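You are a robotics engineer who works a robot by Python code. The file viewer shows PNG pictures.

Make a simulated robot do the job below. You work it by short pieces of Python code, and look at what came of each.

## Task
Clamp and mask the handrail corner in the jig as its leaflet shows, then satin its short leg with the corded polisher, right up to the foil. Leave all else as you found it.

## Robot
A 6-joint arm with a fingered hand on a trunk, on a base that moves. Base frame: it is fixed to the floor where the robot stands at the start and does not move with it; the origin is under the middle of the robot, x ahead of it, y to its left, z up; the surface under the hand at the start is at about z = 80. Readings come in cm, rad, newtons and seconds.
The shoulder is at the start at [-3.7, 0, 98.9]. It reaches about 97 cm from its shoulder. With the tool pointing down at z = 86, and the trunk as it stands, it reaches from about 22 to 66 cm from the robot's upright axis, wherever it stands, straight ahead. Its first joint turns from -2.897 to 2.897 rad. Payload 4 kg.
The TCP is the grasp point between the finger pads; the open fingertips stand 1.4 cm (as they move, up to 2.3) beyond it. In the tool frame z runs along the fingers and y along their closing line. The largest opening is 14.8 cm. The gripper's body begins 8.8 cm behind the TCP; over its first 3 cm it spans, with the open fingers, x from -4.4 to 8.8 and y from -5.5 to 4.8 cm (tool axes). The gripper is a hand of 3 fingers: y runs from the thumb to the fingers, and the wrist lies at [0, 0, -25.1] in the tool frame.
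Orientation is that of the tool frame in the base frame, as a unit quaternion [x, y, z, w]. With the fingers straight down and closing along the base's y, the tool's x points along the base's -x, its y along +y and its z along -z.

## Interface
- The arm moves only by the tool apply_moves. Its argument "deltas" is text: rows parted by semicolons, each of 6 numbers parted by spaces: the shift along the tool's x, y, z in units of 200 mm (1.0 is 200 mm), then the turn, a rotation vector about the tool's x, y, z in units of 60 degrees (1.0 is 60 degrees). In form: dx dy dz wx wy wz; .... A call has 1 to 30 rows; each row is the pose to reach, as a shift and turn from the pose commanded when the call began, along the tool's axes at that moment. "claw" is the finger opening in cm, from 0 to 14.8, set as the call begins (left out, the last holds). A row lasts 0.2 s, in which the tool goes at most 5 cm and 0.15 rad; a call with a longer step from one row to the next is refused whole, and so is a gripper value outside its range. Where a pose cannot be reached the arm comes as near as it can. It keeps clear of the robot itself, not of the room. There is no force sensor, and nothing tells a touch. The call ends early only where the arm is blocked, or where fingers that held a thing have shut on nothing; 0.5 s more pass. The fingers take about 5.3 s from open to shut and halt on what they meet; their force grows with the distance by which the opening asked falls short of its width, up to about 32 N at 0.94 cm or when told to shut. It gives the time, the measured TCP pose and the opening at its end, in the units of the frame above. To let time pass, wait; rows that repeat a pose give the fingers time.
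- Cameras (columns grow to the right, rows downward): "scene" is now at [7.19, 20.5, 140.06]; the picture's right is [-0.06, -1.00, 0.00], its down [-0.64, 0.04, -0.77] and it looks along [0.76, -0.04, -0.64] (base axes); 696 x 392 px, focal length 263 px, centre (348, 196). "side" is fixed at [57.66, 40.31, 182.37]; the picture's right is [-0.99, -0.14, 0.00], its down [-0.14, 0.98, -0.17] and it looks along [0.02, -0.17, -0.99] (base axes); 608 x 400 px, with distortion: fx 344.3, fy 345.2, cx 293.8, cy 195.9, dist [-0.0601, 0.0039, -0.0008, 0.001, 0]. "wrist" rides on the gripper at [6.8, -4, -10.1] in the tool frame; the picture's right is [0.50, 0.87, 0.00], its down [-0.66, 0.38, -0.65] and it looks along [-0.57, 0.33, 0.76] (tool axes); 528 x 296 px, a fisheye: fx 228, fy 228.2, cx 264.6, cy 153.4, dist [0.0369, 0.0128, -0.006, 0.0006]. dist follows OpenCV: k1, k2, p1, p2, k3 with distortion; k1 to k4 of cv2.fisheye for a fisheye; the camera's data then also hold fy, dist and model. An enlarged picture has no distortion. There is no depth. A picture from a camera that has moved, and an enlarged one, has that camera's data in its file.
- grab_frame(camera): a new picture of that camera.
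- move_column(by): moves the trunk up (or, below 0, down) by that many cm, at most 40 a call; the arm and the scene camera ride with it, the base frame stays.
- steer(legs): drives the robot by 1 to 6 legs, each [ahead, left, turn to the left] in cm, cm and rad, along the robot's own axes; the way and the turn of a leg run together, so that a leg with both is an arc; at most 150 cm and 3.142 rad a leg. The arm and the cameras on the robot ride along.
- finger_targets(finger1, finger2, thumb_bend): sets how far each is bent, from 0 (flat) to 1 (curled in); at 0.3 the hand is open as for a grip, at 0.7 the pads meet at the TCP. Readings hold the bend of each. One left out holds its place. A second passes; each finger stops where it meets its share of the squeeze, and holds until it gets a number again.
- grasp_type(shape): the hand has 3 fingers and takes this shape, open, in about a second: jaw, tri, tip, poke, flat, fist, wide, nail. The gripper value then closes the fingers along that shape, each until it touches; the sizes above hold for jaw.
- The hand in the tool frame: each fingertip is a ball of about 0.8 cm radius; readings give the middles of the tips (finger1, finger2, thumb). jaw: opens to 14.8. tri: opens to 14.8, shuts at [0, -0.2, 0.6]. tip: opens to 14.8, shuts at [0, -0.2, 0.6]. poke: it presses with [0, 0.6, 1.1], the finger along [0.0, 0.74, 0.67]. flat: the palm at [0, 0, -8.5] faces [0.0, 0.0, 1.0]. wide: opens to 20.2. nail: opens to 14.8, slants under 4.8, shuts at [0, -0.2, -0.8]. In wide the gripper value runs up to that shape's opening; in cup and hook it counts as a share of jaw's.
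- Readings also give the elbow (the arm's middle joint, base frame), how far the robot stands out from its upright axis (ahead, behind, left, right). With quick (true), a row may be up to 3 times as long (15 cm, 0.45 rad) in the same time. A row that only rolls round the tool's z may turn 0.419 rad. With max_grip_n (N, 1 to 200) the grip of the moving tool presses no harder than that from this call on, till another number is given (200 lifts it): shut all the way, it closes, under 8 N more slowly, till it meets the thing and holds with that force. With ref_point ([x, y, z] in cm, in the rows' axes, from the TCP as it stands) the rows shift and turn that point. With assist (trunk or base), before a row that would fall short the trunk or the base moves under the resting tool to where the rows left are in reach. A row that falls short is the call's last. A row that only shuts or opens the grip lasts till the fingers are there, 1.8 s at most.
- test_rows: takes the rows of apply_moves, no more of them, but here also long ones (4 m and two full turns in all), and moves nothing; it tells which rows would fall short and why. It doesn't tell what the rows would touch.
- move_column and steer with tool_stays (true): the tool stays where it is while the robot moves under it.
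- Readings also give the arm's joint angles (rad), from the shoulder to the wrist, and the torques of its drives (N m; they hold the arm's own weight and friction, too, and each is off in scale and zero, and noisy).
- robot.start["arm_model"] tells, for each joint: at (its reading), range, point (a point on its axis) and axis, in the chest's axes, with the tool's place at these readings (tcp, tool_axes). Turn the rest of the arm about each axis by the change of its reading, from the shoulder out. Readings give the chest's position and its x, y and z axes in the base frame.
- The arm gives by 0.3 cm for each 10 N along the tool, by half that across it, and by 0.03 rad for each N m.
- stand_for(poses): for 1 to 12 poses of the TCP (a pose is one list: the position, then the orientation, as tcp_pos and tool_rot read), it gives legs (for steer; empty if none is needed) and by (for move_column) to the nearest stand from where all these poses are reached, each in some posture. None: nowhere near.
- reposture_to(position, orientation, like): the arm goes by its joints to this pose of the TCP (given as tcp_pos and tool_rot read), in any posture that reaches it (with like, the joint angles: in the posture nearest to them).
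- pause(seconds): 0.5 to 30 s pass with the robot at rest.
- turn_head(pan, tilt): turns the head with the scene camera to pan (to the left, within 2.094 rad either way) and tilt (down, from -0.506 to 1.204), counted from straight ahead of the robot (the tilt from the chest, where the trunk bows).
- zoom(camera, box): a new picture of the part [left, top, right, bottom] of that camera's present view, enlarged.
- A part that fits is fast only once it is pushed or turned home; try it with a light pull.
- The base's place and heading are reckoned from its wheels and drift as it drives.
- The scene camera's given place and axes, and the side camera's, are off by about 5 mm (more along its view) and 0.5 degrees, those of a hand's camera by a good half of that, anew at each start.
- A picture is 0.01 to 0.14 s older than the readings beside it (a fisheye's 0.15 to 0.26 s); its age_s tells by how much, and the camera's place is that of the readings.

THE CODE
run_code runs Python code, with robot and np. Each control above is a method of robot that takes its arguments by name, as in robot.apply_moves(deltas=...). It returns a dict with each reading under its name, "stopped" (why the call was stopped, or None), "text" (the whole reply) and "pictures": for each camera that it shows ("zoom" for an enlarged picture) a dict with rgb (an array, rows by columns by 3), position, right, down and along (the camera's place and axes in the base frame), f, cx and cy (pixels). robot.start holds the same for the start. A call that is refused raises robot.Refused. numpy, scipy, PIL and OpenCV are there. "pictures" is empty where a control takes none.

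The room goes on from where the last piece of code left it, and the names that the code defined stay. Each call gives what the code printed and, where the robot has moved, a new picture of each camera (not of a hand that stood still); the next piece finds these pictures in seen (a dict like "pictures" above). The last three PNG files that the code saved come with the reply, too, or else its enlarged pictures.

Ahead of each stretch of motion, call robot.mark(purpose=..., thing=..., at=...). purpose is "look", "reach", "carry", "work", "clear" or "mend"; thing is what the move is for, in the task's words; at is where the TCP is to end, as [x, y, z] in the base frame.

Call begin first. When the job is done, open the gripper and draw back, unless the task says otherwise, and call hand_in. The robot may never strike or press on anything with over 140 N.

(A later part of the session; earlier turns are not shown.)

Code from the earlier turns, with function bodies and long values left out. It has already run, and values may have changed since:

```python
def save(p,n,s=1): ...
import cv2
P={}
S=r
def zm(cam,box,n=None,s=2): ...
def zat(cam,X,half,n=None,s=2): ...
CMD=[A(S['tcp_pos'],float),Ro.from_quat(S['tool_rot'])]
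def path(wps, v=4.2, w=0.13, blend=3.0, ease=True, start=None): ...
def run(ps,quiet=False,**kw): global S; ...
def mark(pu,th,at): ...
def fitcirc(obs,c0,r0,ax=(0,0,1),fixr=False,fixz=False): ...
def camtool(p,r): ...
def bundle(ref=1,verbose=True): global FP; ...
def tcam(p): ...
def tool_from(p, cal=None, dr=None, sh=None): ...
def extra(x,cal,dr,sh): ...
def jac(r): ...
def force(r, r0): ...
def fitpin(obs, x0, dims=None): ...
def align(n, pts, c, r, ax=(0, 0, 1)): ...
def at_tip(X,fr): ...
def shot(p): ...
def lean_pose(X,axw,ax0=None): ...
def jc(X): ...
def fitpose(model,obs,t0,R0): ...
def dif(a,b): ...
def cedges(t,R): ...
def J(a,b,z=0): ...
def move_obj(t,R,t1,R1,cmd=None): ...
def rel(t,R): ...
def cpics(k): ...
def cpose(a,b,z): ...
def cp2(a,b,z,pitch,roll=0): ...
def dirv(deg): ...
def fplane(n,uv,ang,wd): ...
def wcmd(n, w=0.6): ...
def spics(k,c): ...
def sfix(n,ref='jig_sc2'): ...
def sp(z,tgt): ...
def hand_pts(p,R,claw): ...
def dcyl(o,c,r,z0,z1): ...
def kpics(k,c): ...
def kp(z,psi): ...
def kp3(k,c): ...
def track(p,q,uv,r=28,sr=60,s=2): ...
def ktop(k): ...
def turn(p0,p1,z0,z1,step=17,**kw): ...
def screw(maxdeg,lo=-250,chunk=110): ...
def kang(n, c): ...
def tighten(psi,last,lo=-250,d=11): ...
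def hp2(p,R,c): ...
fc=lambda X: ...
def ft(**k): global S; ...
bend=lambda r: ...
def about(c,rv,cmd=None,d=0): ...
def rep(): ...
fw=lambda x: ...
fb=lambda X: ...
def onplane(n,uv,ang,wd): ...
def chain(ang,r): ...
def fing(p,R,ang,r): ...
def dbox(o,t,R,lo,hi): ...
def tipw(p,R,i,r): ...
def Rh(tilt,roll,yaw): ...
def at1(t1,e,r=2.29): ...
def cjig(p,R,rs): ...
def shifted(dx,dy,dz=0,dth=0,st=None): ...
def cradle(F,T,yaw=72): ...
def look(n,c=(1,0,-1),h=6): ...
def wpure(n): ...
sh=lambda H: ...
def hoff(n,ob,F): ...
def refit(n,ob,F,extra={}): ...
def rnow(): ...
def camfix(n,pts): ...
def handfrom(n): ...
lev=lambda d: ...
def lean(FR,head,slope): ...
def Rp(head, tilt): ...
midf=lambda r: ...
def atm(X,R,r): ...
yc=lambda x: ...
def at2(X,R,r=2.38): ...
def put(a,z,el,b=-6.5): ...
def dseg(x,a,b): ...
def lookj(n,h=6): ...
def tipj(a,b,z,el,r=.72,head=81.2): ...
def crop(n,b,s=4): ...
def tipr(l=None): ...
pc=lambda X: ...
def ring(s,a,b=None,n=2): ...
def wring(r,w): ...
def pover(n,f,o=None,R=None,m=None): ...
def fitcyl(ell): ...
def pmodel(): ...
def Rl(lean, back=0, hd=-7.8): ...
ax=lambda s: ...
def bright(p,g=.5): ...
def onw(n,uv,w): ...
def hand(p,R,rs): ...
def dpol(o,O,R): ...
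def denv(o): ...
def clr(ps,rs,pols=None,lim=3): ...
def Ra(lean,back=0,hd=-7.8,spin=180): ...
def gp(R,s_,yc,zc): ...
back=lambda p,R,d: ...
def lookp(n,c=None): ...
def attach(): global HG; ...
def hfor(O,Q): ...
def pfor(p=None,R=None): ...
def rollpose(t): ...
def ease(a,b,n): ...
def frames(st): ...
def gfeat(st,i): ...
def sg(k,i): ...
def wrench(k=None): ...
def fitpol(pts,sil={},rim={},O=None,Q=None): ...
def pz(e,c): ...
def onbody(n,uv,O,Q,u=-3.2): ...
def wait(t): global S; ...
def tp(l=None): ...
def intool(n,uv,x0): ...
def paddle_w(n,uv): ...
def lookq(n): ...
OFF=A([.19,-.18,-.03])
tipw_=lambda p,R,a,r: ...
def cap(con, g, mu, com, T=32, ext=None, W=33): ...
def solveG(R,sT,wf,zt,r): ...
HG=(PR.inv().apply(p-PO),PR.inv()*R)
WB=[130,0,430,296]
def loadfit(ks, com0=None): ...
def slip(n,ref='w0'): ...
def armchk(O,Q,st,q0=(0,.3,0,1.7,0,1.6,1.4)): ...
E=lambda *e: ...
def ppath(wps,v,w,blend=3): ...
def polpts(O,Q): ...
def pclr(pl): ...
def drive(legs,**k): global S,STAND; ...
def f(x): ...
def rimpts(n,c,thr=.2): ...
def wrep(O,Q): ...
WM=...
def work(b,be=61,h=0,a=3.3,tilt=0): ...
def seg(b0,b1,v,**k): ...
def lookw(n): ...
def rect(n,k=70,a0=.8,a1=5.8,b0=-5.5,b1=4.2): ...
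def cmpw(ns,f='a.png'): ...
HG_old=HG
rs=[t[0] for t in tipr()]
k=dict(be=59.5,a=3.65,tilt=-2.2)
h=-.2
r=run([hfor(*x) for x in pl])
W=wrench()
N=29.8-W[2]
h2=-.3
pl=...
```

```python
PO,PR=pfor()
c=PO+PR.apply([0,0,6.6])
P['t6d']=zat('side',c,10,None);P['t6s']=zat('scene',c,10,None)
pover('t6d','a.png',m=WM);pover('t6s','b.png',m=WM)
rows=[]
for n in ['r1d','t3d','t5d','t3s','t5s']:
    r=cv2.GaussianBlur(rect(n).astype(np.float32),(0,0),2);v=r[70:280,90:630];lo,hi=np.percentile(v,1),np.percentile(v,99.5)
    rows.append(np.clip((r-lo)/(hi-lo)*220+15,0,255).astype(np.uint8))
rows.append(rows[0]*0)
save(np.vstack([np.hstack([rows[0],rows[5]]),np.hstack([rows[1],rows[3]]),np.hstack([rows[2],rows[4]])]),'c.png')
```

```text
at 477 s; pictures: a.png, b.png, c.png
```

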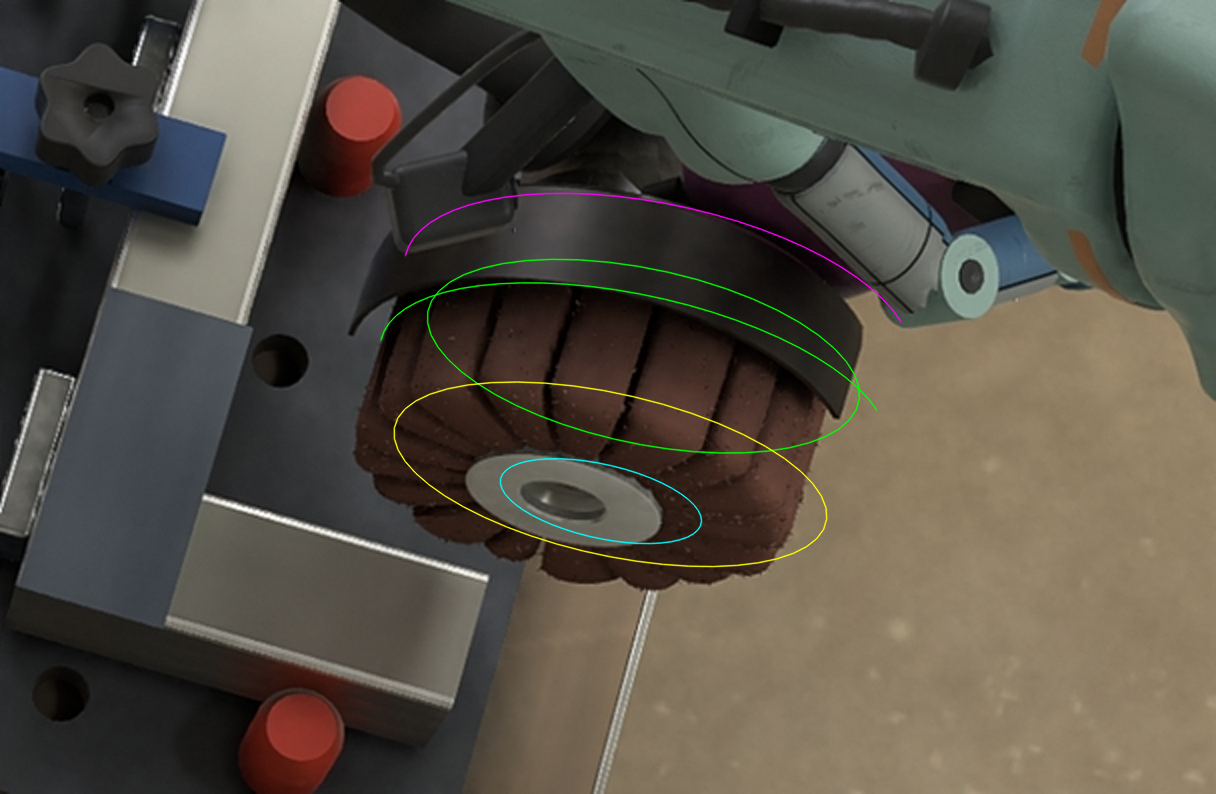

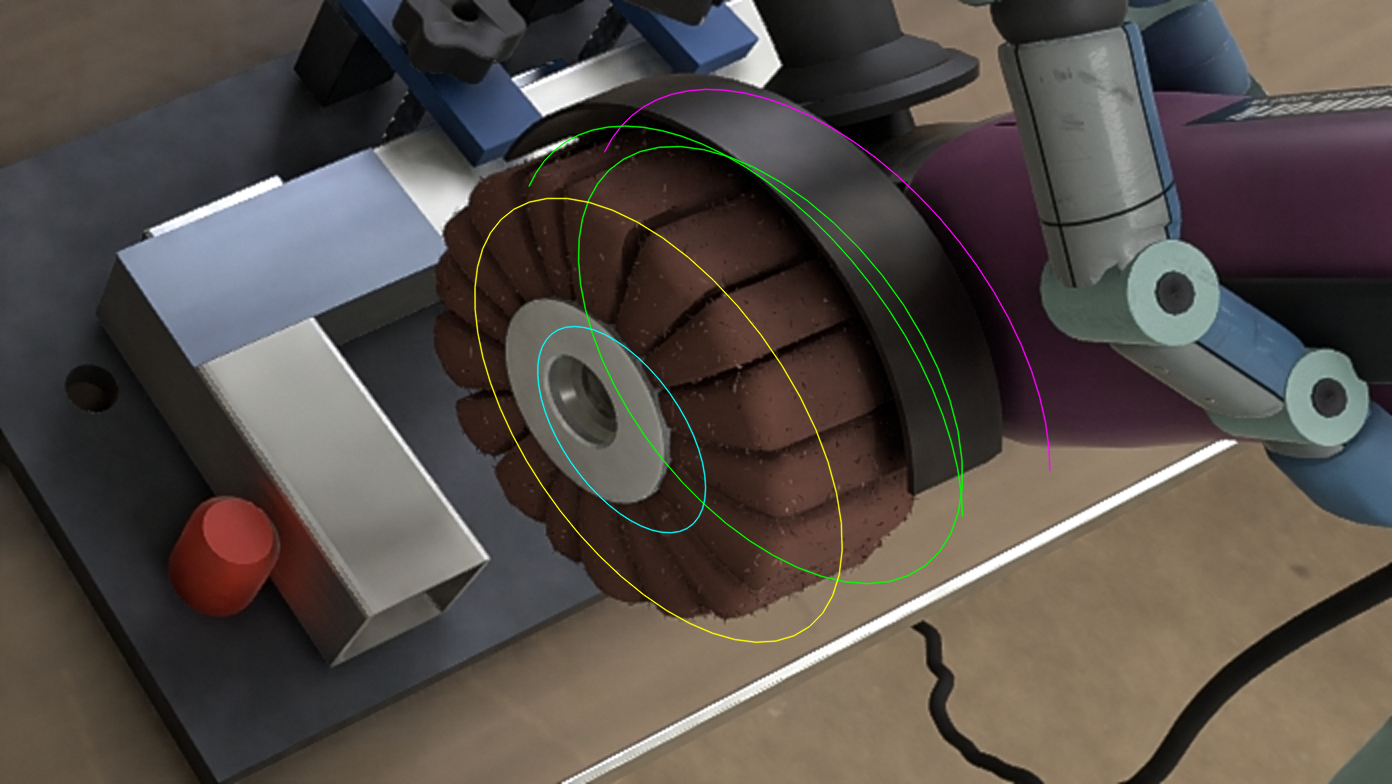

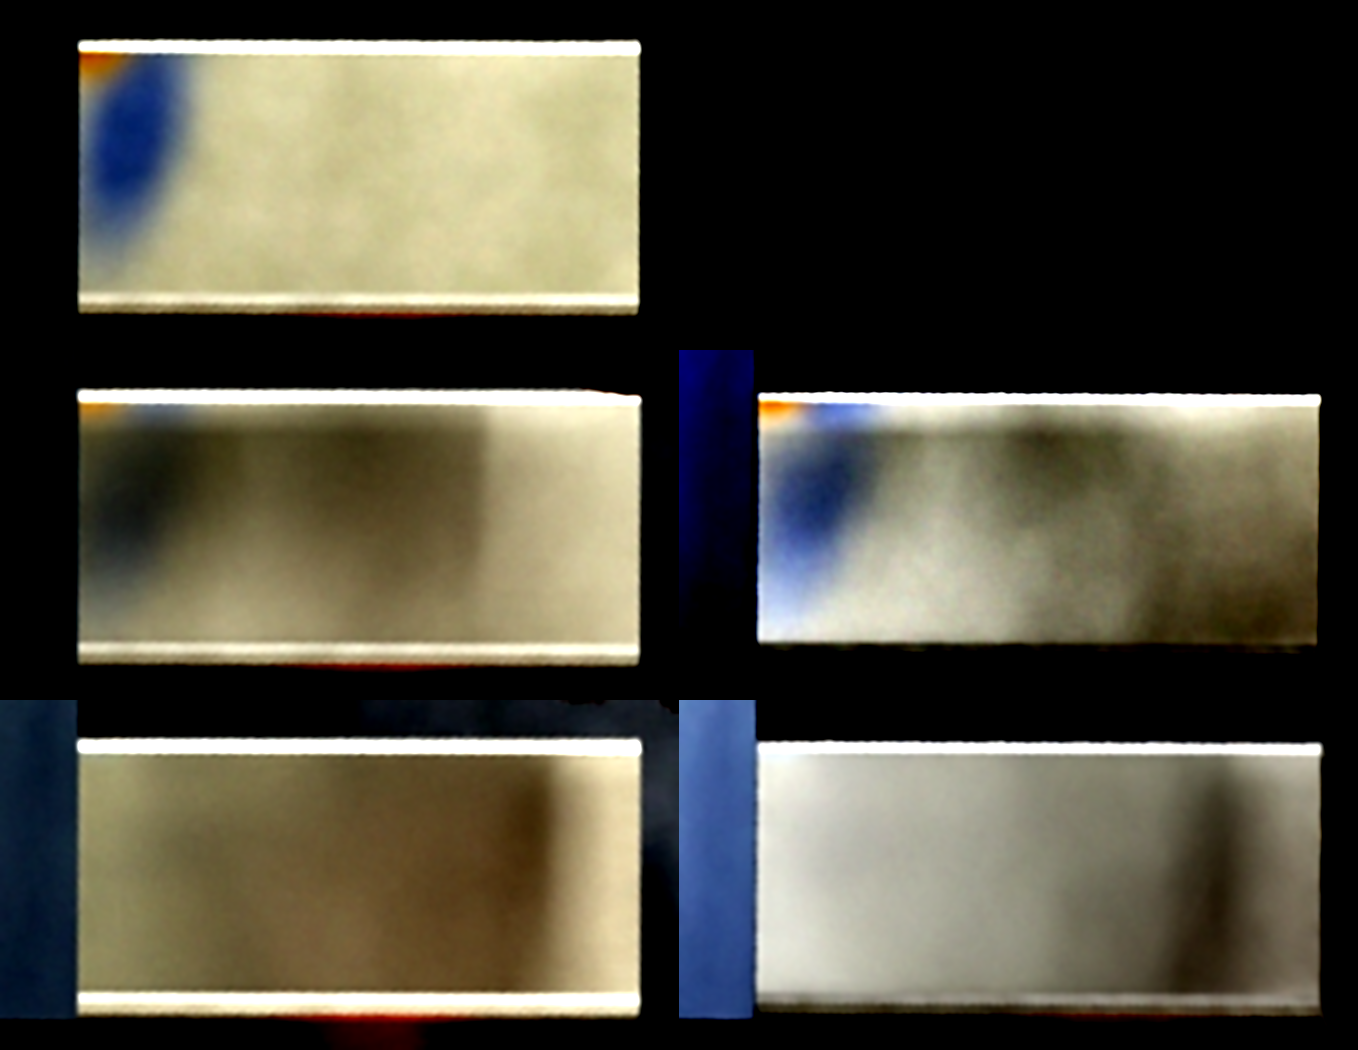

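```python
obs={'t6d':{'gT':(836,417),'gF':(352,336)},'t6s':{'gT':(912,493),'gB':(1001,450)}}
rim={'t6d':[(467,478),(662,522),(540,452),(590,546)],'t6s':[(506,350),(670,440),(542,298),(635,502)]}
O,Q=fitpol(obs,{},rim);wrep(PO,PR);wrep(O,Q)
for it in range(2):
    rim={n:rimpts(n,(O,Q)) for n in obs};O,Q=fitpol(obs,{},rim,O,Q);wrep(O,Q)
pover('t6d','a.png',O,Q,m=WM);pover('t6s','b.png',O,Q,m=WM)
print('rel rot in polisher frame',np.degrees((PR.inv()*Q).as_rotvec()))
HGn=(Q.inv().apply(CMD[0]+OFF-O),Q.inv()*CMD[1])
for H in (HG_old,HG,HGn):
    Ri=H[1].inv();print(H[0].round(2),'w axis in tool',Ri.apply([0,0,1]).round(2),'s axis in tool',Ri.apply([1,0,0]).round(2),'thumb tip in pol',(H[0]+H[1].apply([0,-3.55,1.0])).round(2))
P['w7']=zm('wrist',WB);save(np.hstack([bright(P['w6'],.55),bright(P['w7'],.55)]),'c.png')
```

```text
fit [39.21 -3.67 95.49] [-10.3  59.2 -88.9] sd 0.05 max 0.12
hub face [ 3.58  4.5  14.67] centre [ 5.75  4.5  14.76] axis tilt up -2.2 yaw 0.0 pitch 59.4
hub face [ 3.42  3.6  14.53] centre [ 5.59  3.69 14.51] axis tilt up 0.6 yaw -2.5 pitch 59.2
fit [39.4  -3.65 95.66] [ -9.9  57.5 -90.1] sd 0.06 max 0.25
hub face [ 3.36  3.64 14.6 ] centre [ 5.54  3.67 14.61] axis tilt up -0.1 yaw -1.0 pitch 57.5
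fit [39.4  -3.65 95.69] [-10.1  57.5 -90.3] sd 0.06 max 0.3
hub face [ 3.36  3.64 14.61] centre [ 5.53  3.67 14.62] axis tilt up -0.2 yaw -1.0 pitch 57.5
rel rot in polisher frame [ 1.9  -1.2  -1.95]
[-11.31   0.21  -1.01] w axis in tool [ 0.01 -0.98 -0.18] s axis in tool [ 1.   -0.01  0.08] thumb tip in pol [-11.2    1.84   2.3 ]
[-11.63   0.13  -0.93] w axis in tool [-0.04 -0.97 -0.23] s axis in tool [ 1.   -0.05  0.03] thumb tip in pol [-11.42   1.9    2.3 ]
[-12.33   0.11  -0.91] w axis in tool [-0.06 -0.96 -0.26] s axis in tool [ 1.   -0.06 -0.01] thumb tip in pol [-12.11   1.99   2.25]
at 479 s; pictures: a.png, b.png, c.png
```

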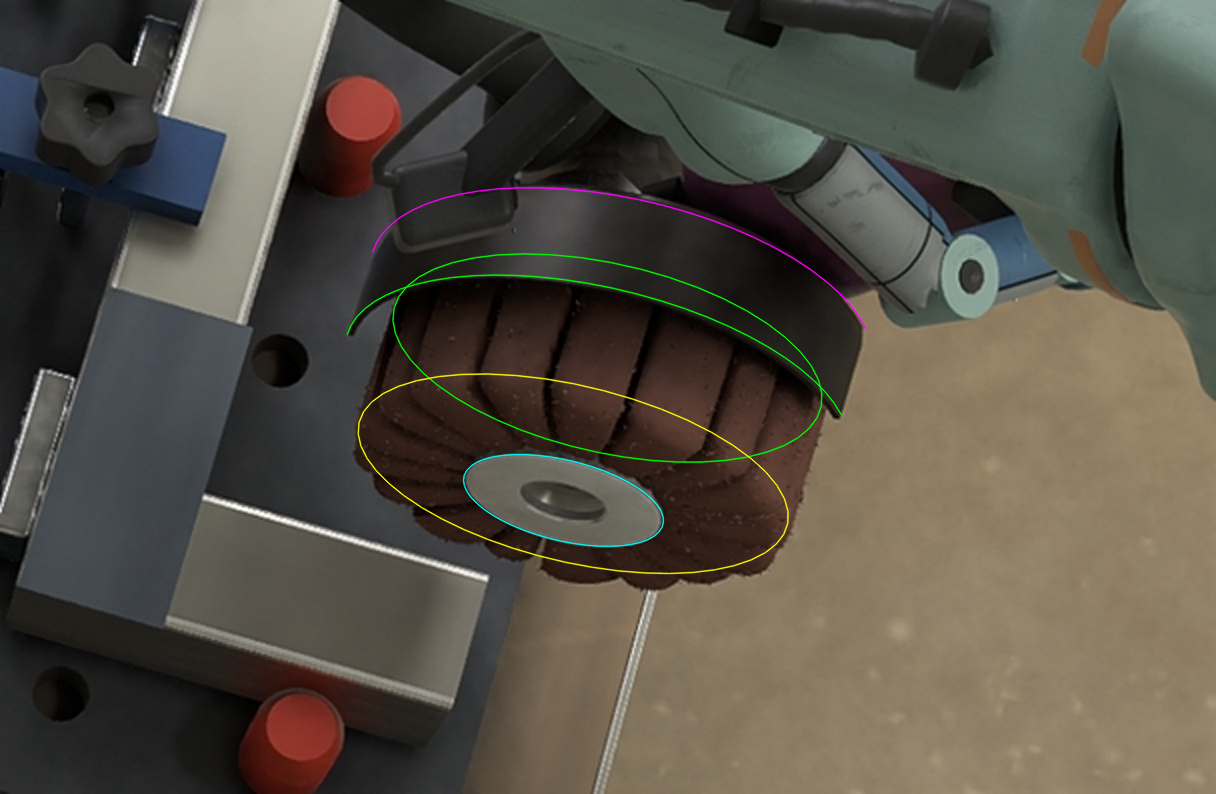

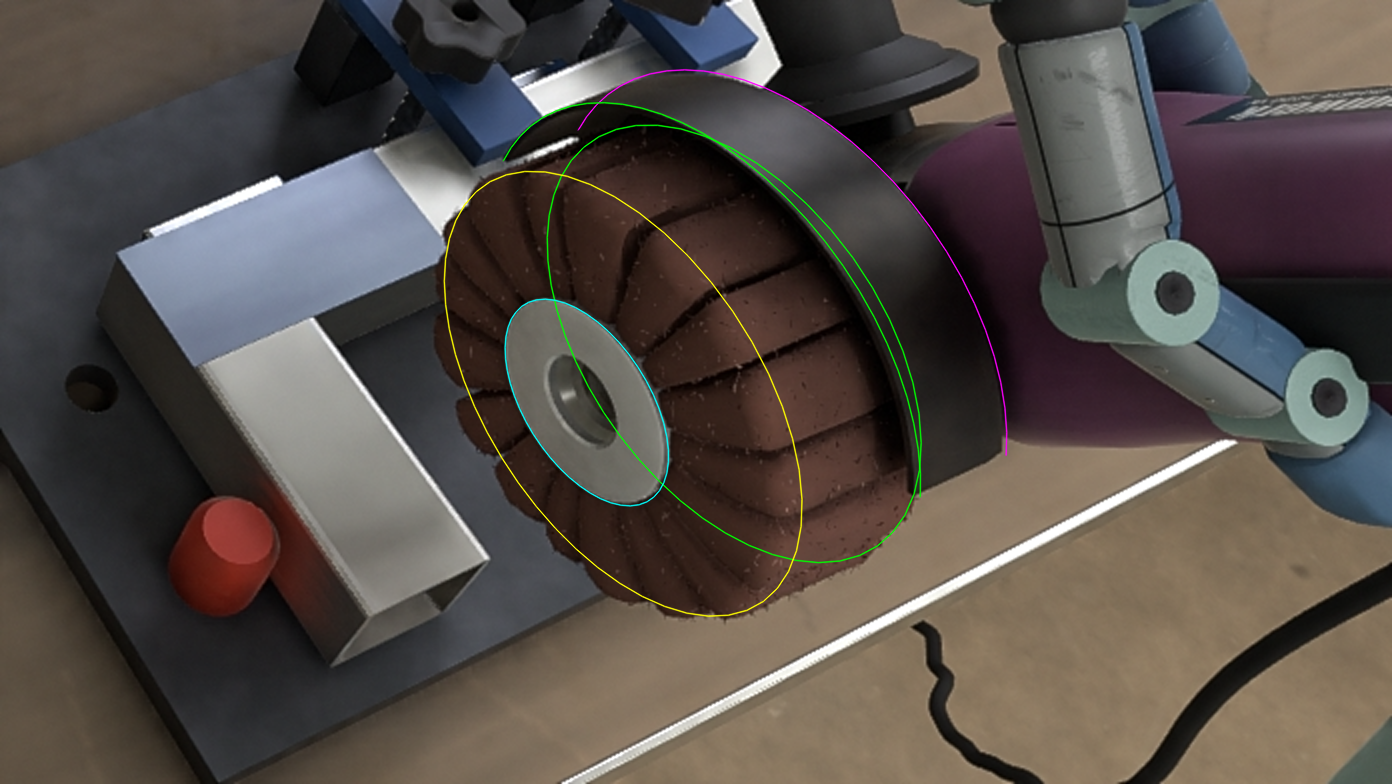

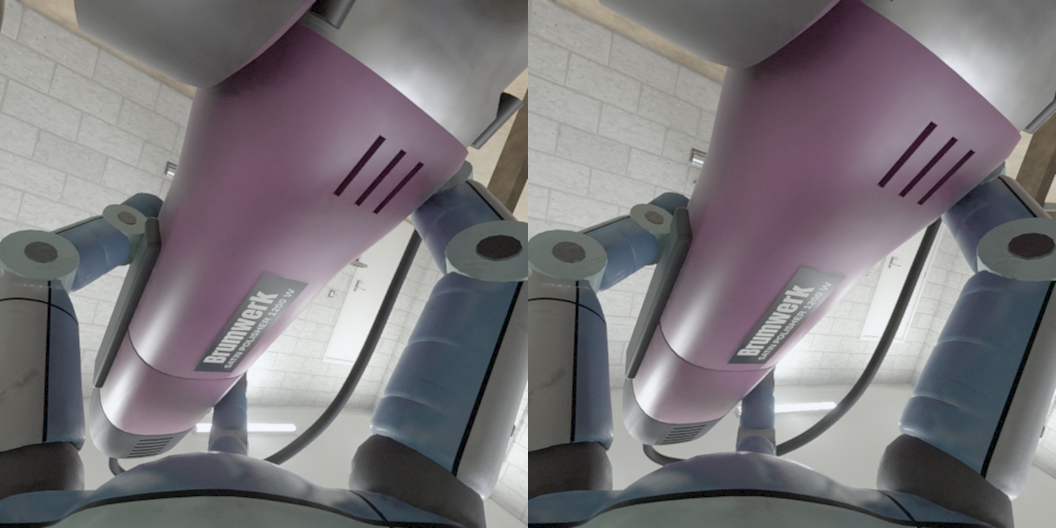

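```python
PO,PR=O,Q;attach()
slip('w8','w7')
k=dict(be=59,a=3.6,tilt=-1.8)
h=-.33
mark('work','short leg of the handrail corner',hfor(*work(-4.1,h=h,**k))[0]+OFF)
pl=ppath([work(4.1,h=.6,**k)],1.6,.05)+[work(4.0,h=.1,**k),work(3.9,h=-.2,**k),work(3.7,h=h,**k)]+seg(3.7,2.5,.26,h=h,**k)+seg(2.5,-4.1,.56,h=h,**k)+seg(-4.1,-2.9,.42,h=h,**k)
print(len(pl));assert len(pl)<=30
def back(h2): return [hfor(*x) for x in seg(-2.9,2.7,.56,h=h2,**k)+seg(2.7,4.2,.26,h=h2,**k)+[work(4.5,h=.4,**k)]+path([work(4.5,h=5.5,be=59,a=5.8,tilt=-1.8)],v=1.6,w=.05,start=work(4.5,h=.4,**k))]
back(h)
run([hfor(*x) for x in pl]);W=wrench();N=29.5-W[2];print('N',N,W)
h2=h+float(np.clip((N-8)/18,-.15,.3));print(h2)
run(back(h2));print(wrench(),tipr())
lookw('t7');cmpw(['t5','t7'],'c.png');slip('w9','w8')
```

```text
slip px [(0, 0, 1.0), (0, 0, 1.0), (0, 0, 1.0), (0, 0, 1.0), (0, 0, 1.0), (25, 3, 0.3), (0, 0, 1.0), (0, 0, 1.0), (0, 0, 1.0)]
29
t 487.5 tcp [39.58, -2.04, 100.67] err [-0.05  0.28 -0.07] rot [ 0.36 -0.98 -0.38] w 8.03 stopped None
  bend [0.35, 0.38, 0.59] tips [[6.54, 3.3, 0.09], [-5.64, 3.9, 0.38], [-0.02, -3.58, 1.08]] 
  q [0.3, 0.077, 0.0, 2.051, -0.487, 1.737, 1.347] tau [1.36, -23.47, 0.83, -10.43, -2.19, 4.38, 0.16] chest [20.19, 19.01, 99.55]
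N 7.949999999999999 [ 0.44  1.25 21.55 -0.19 -0.86  0.2 ]
-0.33277777777777784
t 492.6 tcp [31.76, -3.1, 106.37] err [-0.22  0.26 -0.2 ] rot [ 0.07 -0.01 -0.47] w 8.05 stopped None
  bend [0.35, 0.38, 0.59] tips [[6.55, 3.3, 0.14], [-5.58, 3.84, 0.35], [-0.02, -3.58, 1.08]] 
  q [0.442, -0.147, 0.0, 2.171, -0.597, 1.773, 1.187] tau [1.61, -18.42, 0.76, -13.61, -3.41, 4.86, 0.07] chest [20.19, 19.0, 99.55]
[ 1.98  1.01 28.46 -0.01 -1.13  0.11] [[ 7.32 -0.42  0.14]
 [ 6.75 -0.54  0.35]
 [ 3.58 -0.02  1.08]]
t5 gain 1.02
t7 gain 1.04
slip px [(6, -7, 0.9), (7, -8, 0.9), (3, -6, 1.0), (3, -6, 0.9), (10, -10, 1.0), (-7, 5, 0.2), (11, -11, 1.0), (6, -8, 1.0), (3, -6, 0.9)]
at 496 s; pictures: scene, wrist, side, a.png, b.png, c.png
```

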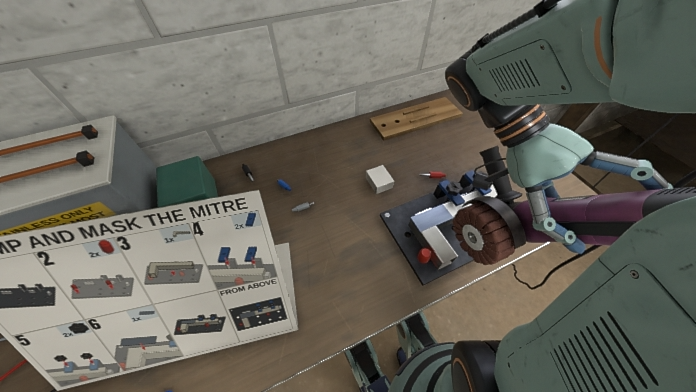

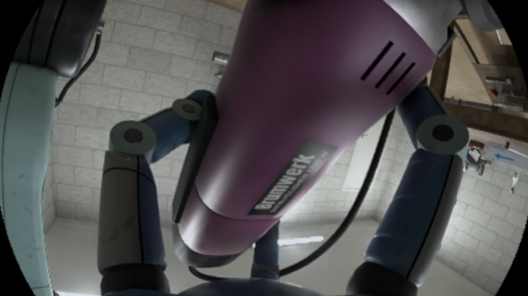

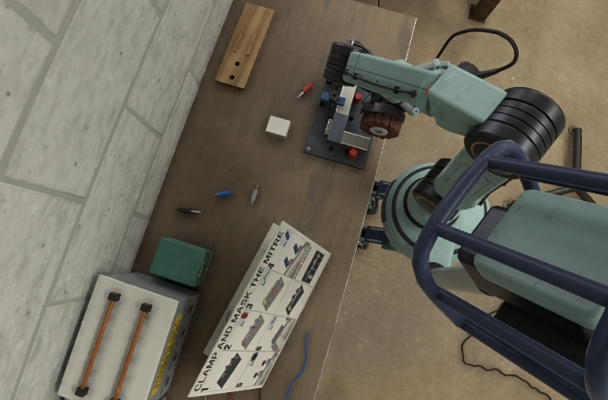

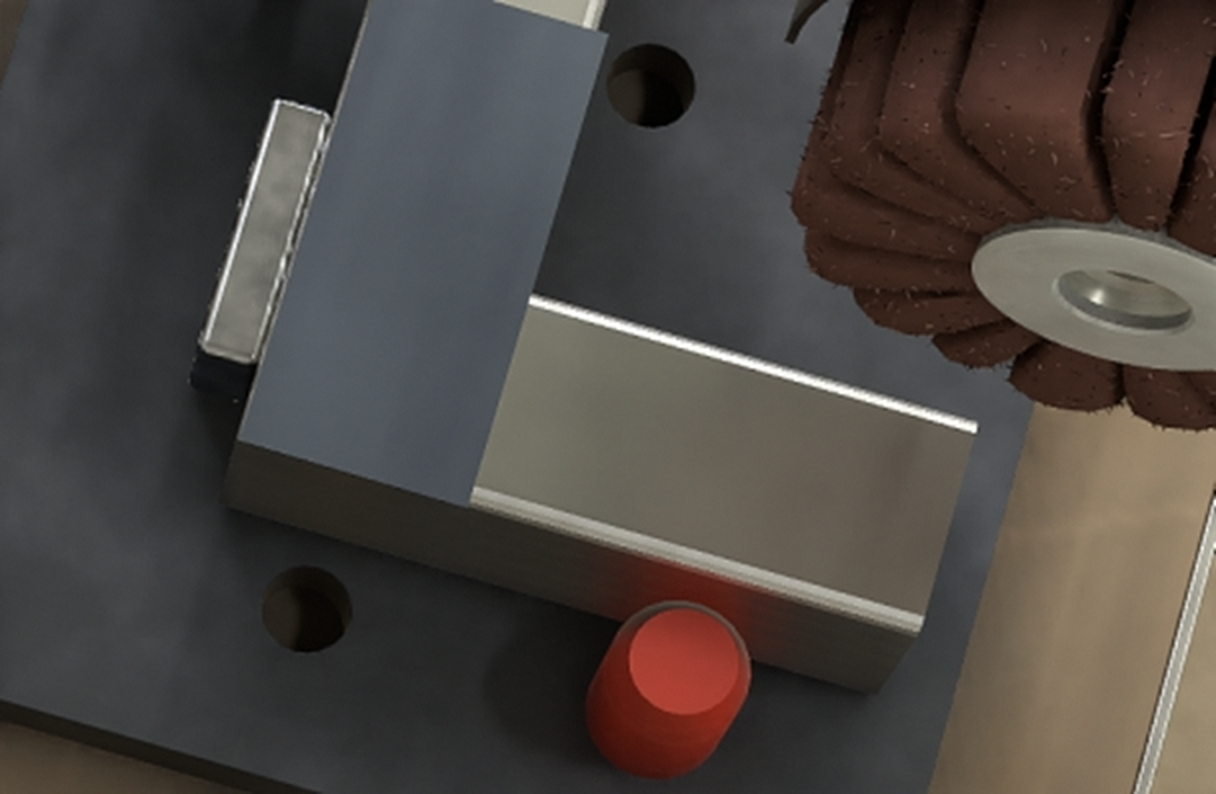

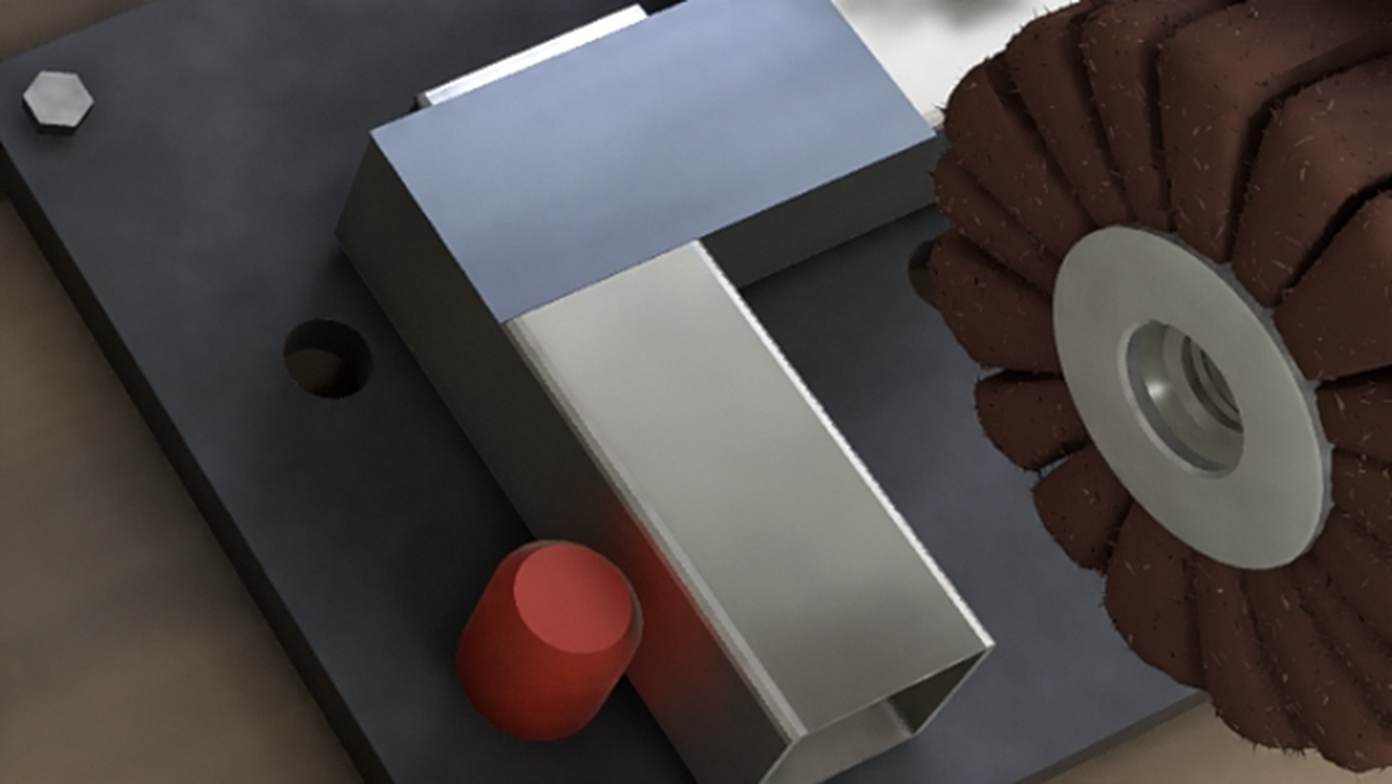

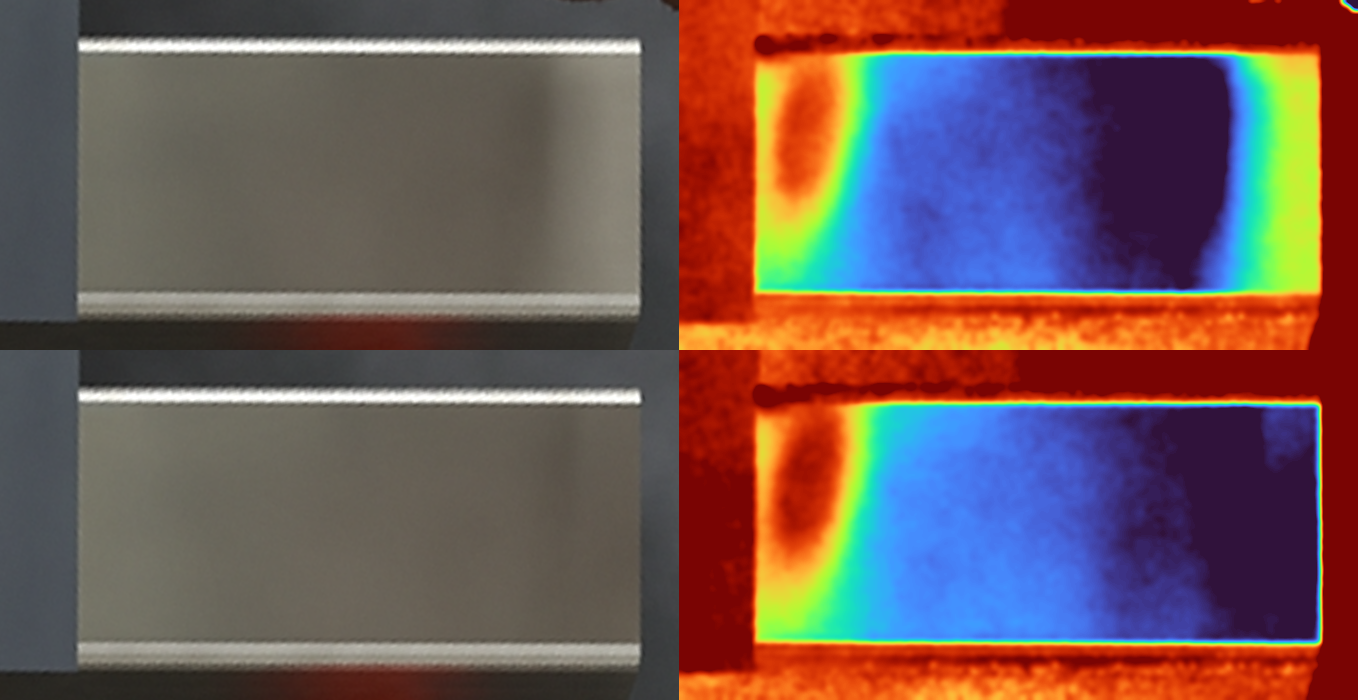

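```python
def enh(ns,f='c.png'):
    out=[]
    for n in ns:
        row=[]
        for c in 'ds':
            r=cv2.GaussianBlur(rect(n+c).astype(np.float32),(0,0),2);v=r[70:280,90:630];lo,hi=np.percentile(v,1),np.percentile(v,99.5)
            row.append(np.clip((r-lo)/(hi-lo)*190+40,0,255).astype(np.uint8))
        out.append(np.hstack(row))
    save(np.vstack(out),f)
enh(['t5','t7'])
r=cv2.GaussianBlur(rect('t7d').astype(np.float32),(0,0),3)[...,1]
print(r[65:290:30,95:635:30].round(0).astype(int))
slip('w10','w9')
```

```text
[[120 120 114 110 108 108 106 105  98  97  96  95  95  94  92  89  89  94]
 [118 118 114 109 108 106 104 102  98  95  95  95  93  93  91  86  86  91]
 [116 114 111 106 104 104 102 100  99  96  96  95  94  93  90  84  85  89]
 [115 113 109 104 102 102 101  99  97  97  96  95  93  92  91  85  86  87]
 [114 112 110 106 103 102 101 100  98  98  96  94  92  91  91  87  87  87]
 [114 114 112 107 103 102 101 101 101 100  97  95  93  92  92  89  87  85]
 [115 114 112 107 103 101 102 101 101 100  98  96  94  94  93  88  87  87]
 [114 114 111 106 102 101 100 101 101  99  99  97  94  94  93  90  88  89]]
slip px [(0, 0, 1.0), (0, 0, 1.0), (0, 0, 1.0), (0, 0, 1.0), (0, 0, 1.0), (-13, 16, 0.2), (0, 0, 1.0), (0, 0, 1.0), (0, 0, 1.0)]
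at 498 s; pictures: c.png
```

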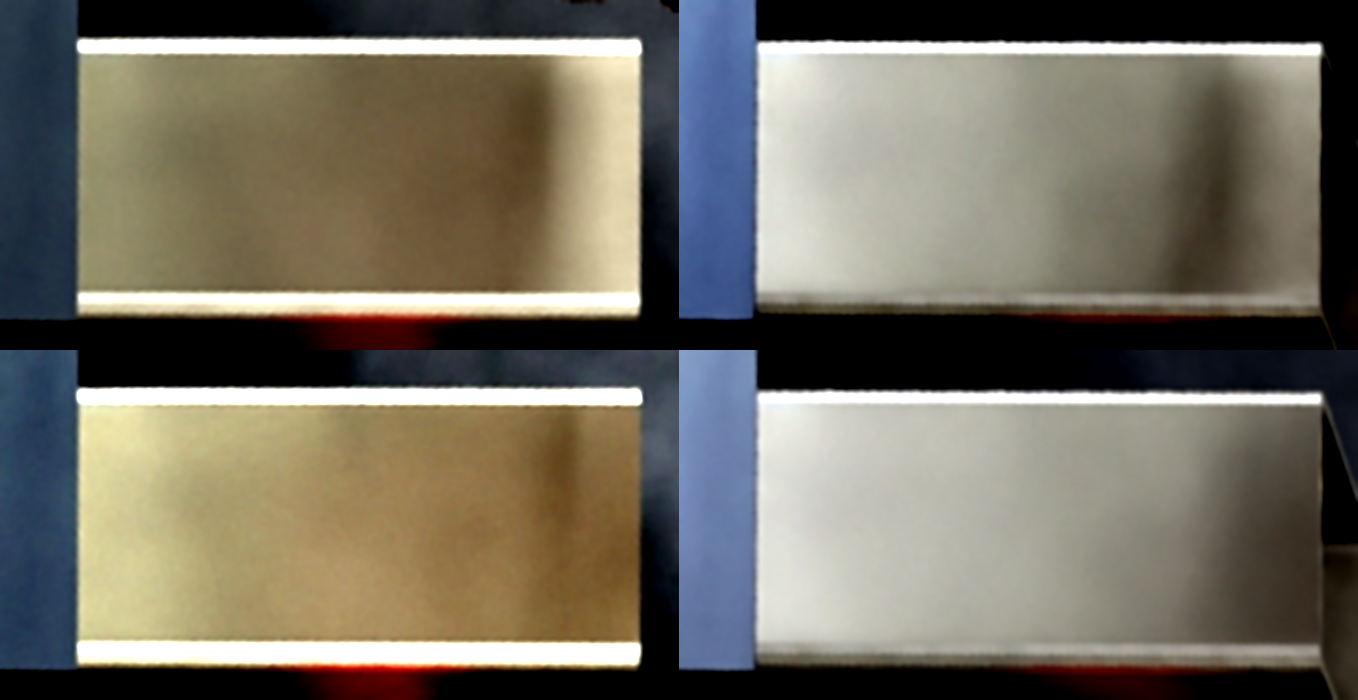

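```python
k=dict(be=59,a=3.65,tilt=-1.5)
h=-.33
mark('work','short leg of the handrail corner',hfor(*work(1.7,h=h,**k))[0]+OFF)
pl=ppath([work(4.3,h=.6,**k)],1.6,.05)+[work(4.2,h=.1,**k),work(4.1,h=-.2,**k),work(4.0,h=h,**k)]+seg(4.0,2.6,.2,h=h,**k)+seg(2.6,1.3,.35,h=h,**k)+seg(1.3,2.6,.35,h=h,**k)+seg(2.6,3.4,.2,h=h,**k)
print(len(pl));assert len(pl)<=30
p2=[hfor(*x) for x in seg(3.4,4.4,.25,h=h,**k)+[work(4.7,h=.4,**k)]+path([work(4.7,h=5.5,be=59,a=8,tilt=-1.8)],v=1.8,w=.05,start=work(4.7,h=.4,**k))]
print(armchk(*work(4.7,h=5.5,be=59,a=8,tilt=-1.8),S))
run([hfor(*x) for x in pl]);W=wrench()
run(p2);print('N',29.5-W[2],wrench(),tipr())
lookw('t8');enh(['t7','t8']);slip('w11','w10')
```

```text
28
(array([ 0.5 , -0.11,  0.  ,  2.14, -0.64,  1.74,  1.13]), 0.0, 'upper', [21, 21, 22], 'fore', [22, 22, 22], 'elbow', array([ 30.,  18., 136.]), 'boot', array([ 22.,  -3., 123.]))
t 504.7 tcp [33.33, -1.15, 100.5] err [-0.06  0.31 -0.2 ] rot [ 0.3  -1.21 -0.62] w 8.03 stopped None
  bend [0.35, 0.37, 0.59] tips [[6.65, 3.21, 0.11], [-5.7, 3.97, 0.27], [-0.02, -3.58, 1.08]] 
  q [0.361, -0.052, 0.0, 2.241, -0.517, 1.656, 1.33] tau [1.64, -17.92, 0.43, -9.04, -2.37, 4.78, 0.13] chest [20.2, 19.02, 99.55]
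t 507.9 tcp [31.28, -5.39, 106.4] err [-0.17  0.11 -0.17] rot [ 0.22  0.07 -0.69] w 8.03 stopped None
  bend [0.35, 0.37, 0.59] tips [[6.65, 3.21, 0.11], [-5.7, 3.97, 0.27], [-0.02, -3.58, 1.08]] 
  q [0.511, -0.119, 0.0, 2.149, -0.635, 1.737, 1.134] tau [1.88, -20.09, 0.51, -13.8, -3.68, 4.69, 0.07] chest [20.19, 19.0, 99.55]
N 8.54 [ 1.05  1.42 29.04 -0.06 -1.36  0.27] [[ 7.36 -0.55  0.11]
 [ 6.92 -0.59  0.27]
 [ 3.58 -0.02  1.08]]
slip px [(4, -4, 0.9), (-8, 8, 0.6), (0, -5, 0.9), (1, -4, 1.0), (7, -5, 1.0), (15, 3, 0.2), (7, -6, 1.0), (3, -5, 1.0), (1, -1, 0.9)]
at 511 s; pictures: scene, wrist, side, a.png, b.png, c.png
```

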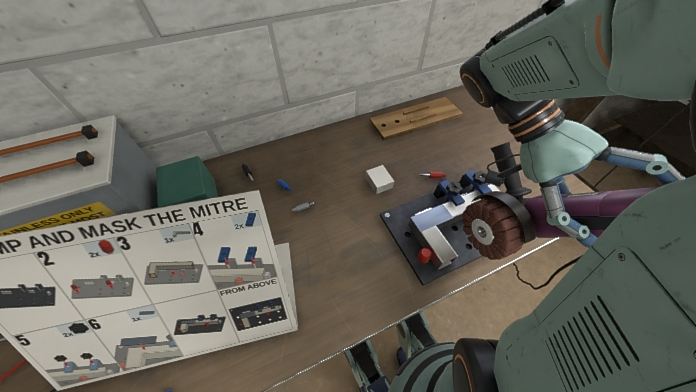

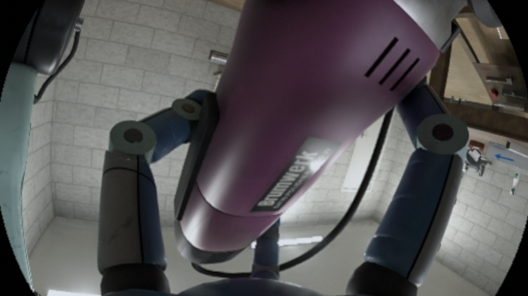

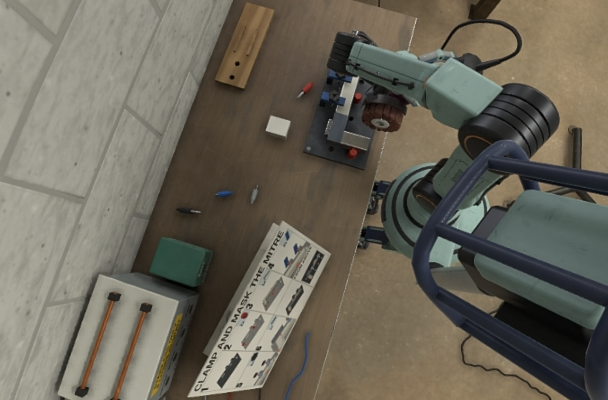

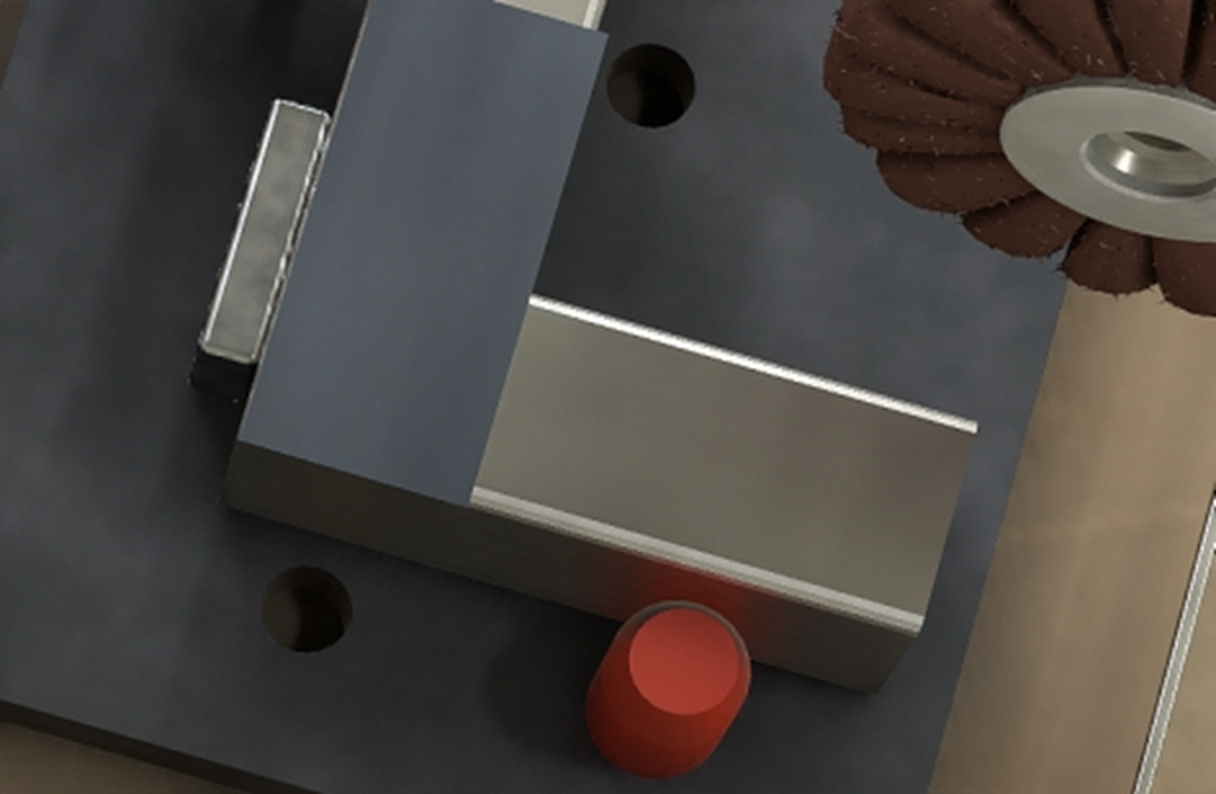

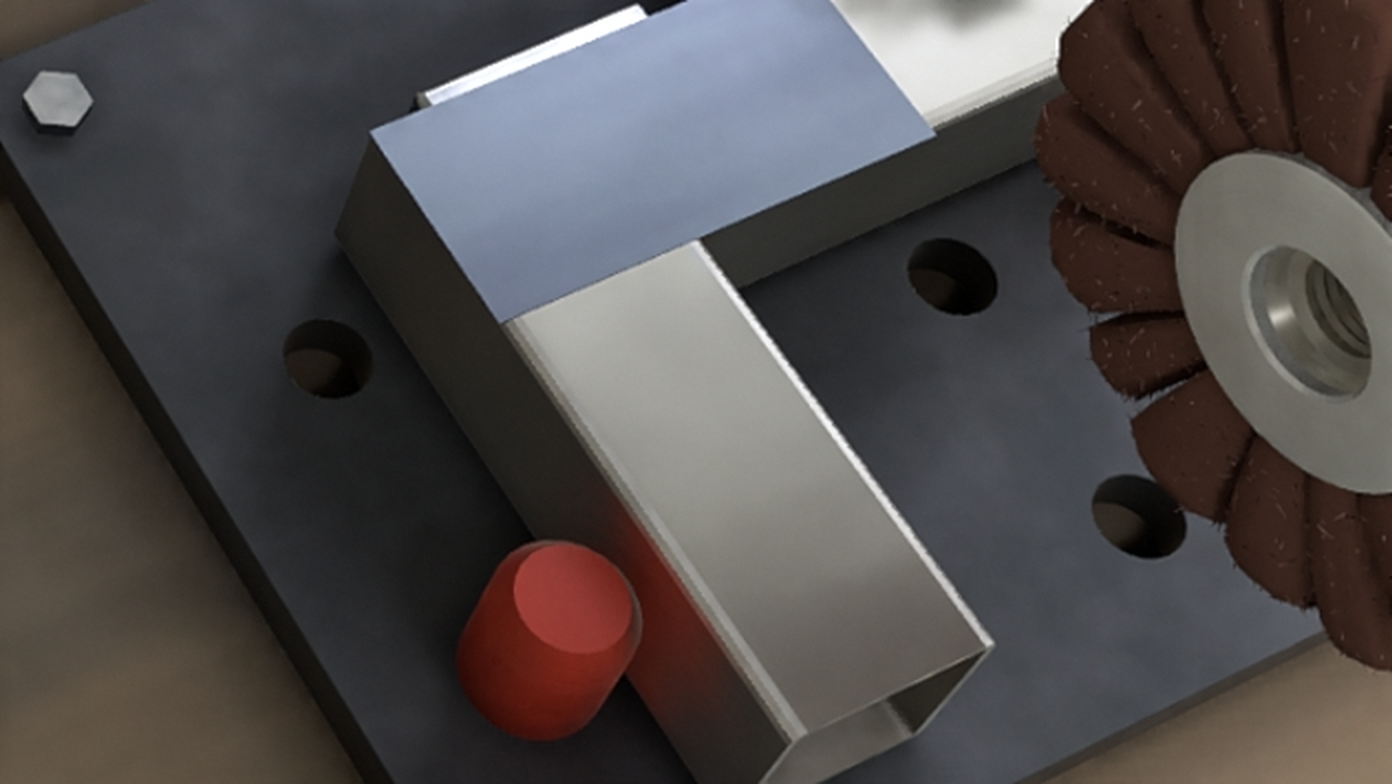

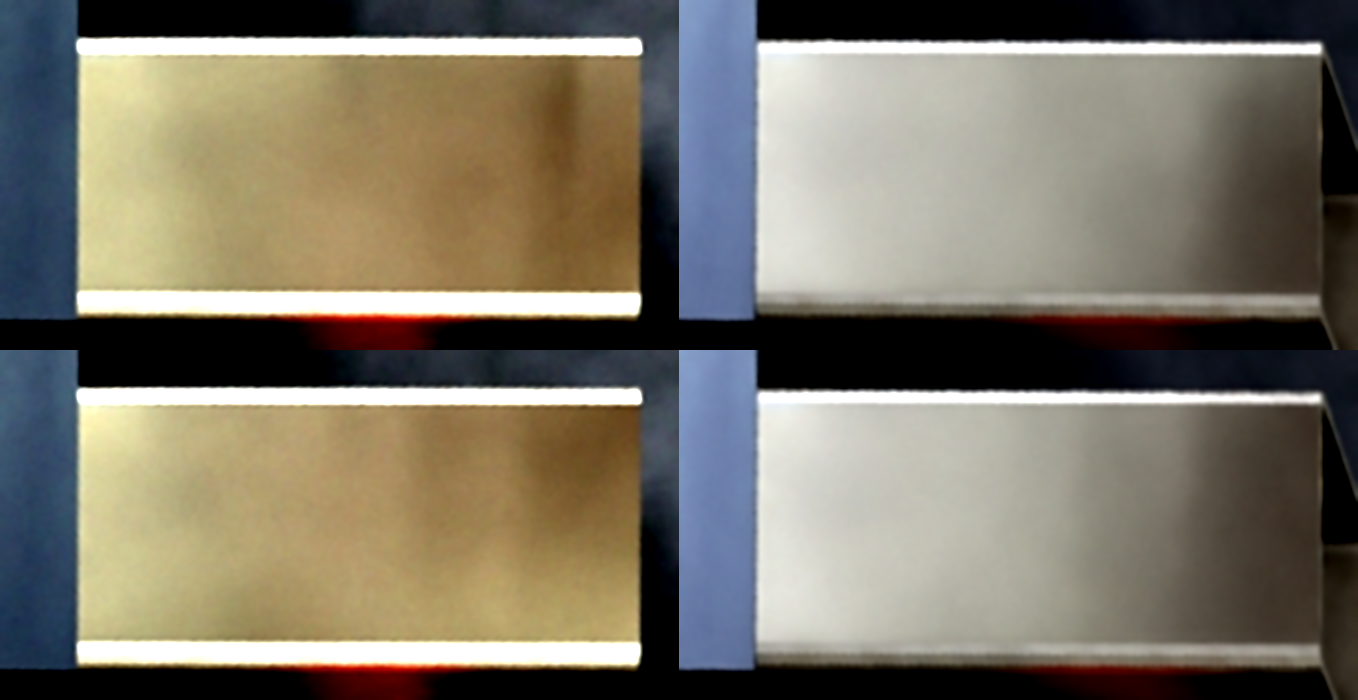

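```python
out=[]
for n in ['t3','t5','t8']:
    row=[]
    for c in 'ds':
        r=cv2.GaussianBlur(rect(n+c).astype(np.float32),(0,0),4);x=r[...,2]/r[...,0];x=x/np.median(x[70:280,220:330])
        row.append(cv2.applyColorMap(np.clip((x-.93)/.14*255,0,255).astype(np.uint8),cv2.COLORMAP_TURBO)[...,::-1]);print(n,c,x[100:170,110:170].mean().round(3),x[58:66,85:105].mean().round(3))
    out.append(np.hstack(row))
r=cv2.GaussianBlur(rect('r1d').astype(np.float32),(0,0),4);x=r[...,2]/r[...,0];x=x/np.median(x[70:280,220:330]);print('before',x[100:170,110:170].mean(),x[58:66,85:105].mean())
save(np.vstack(out),'c.png')
PO,PR=pfor()
c=PO+PR.apply([0,0,6.6])
P['t9d']=zat('side',c,10,None);P['t9s']=zat('scene',c,10,None)
pover('t9d','a.png',m=WM);pover('t9s','b.png',m=WM)
```

```text
t3 d 1.105 0.807
t3 s 1.092 0.821
t5 d 1.027 1.057
t5 s 1.015 1.038
t8 d 1.031 1.052
t8 s 1.02 1.042
before 1.3663834 0.63481253
at 515 s; pictures: c.png, a.png, b.png
```

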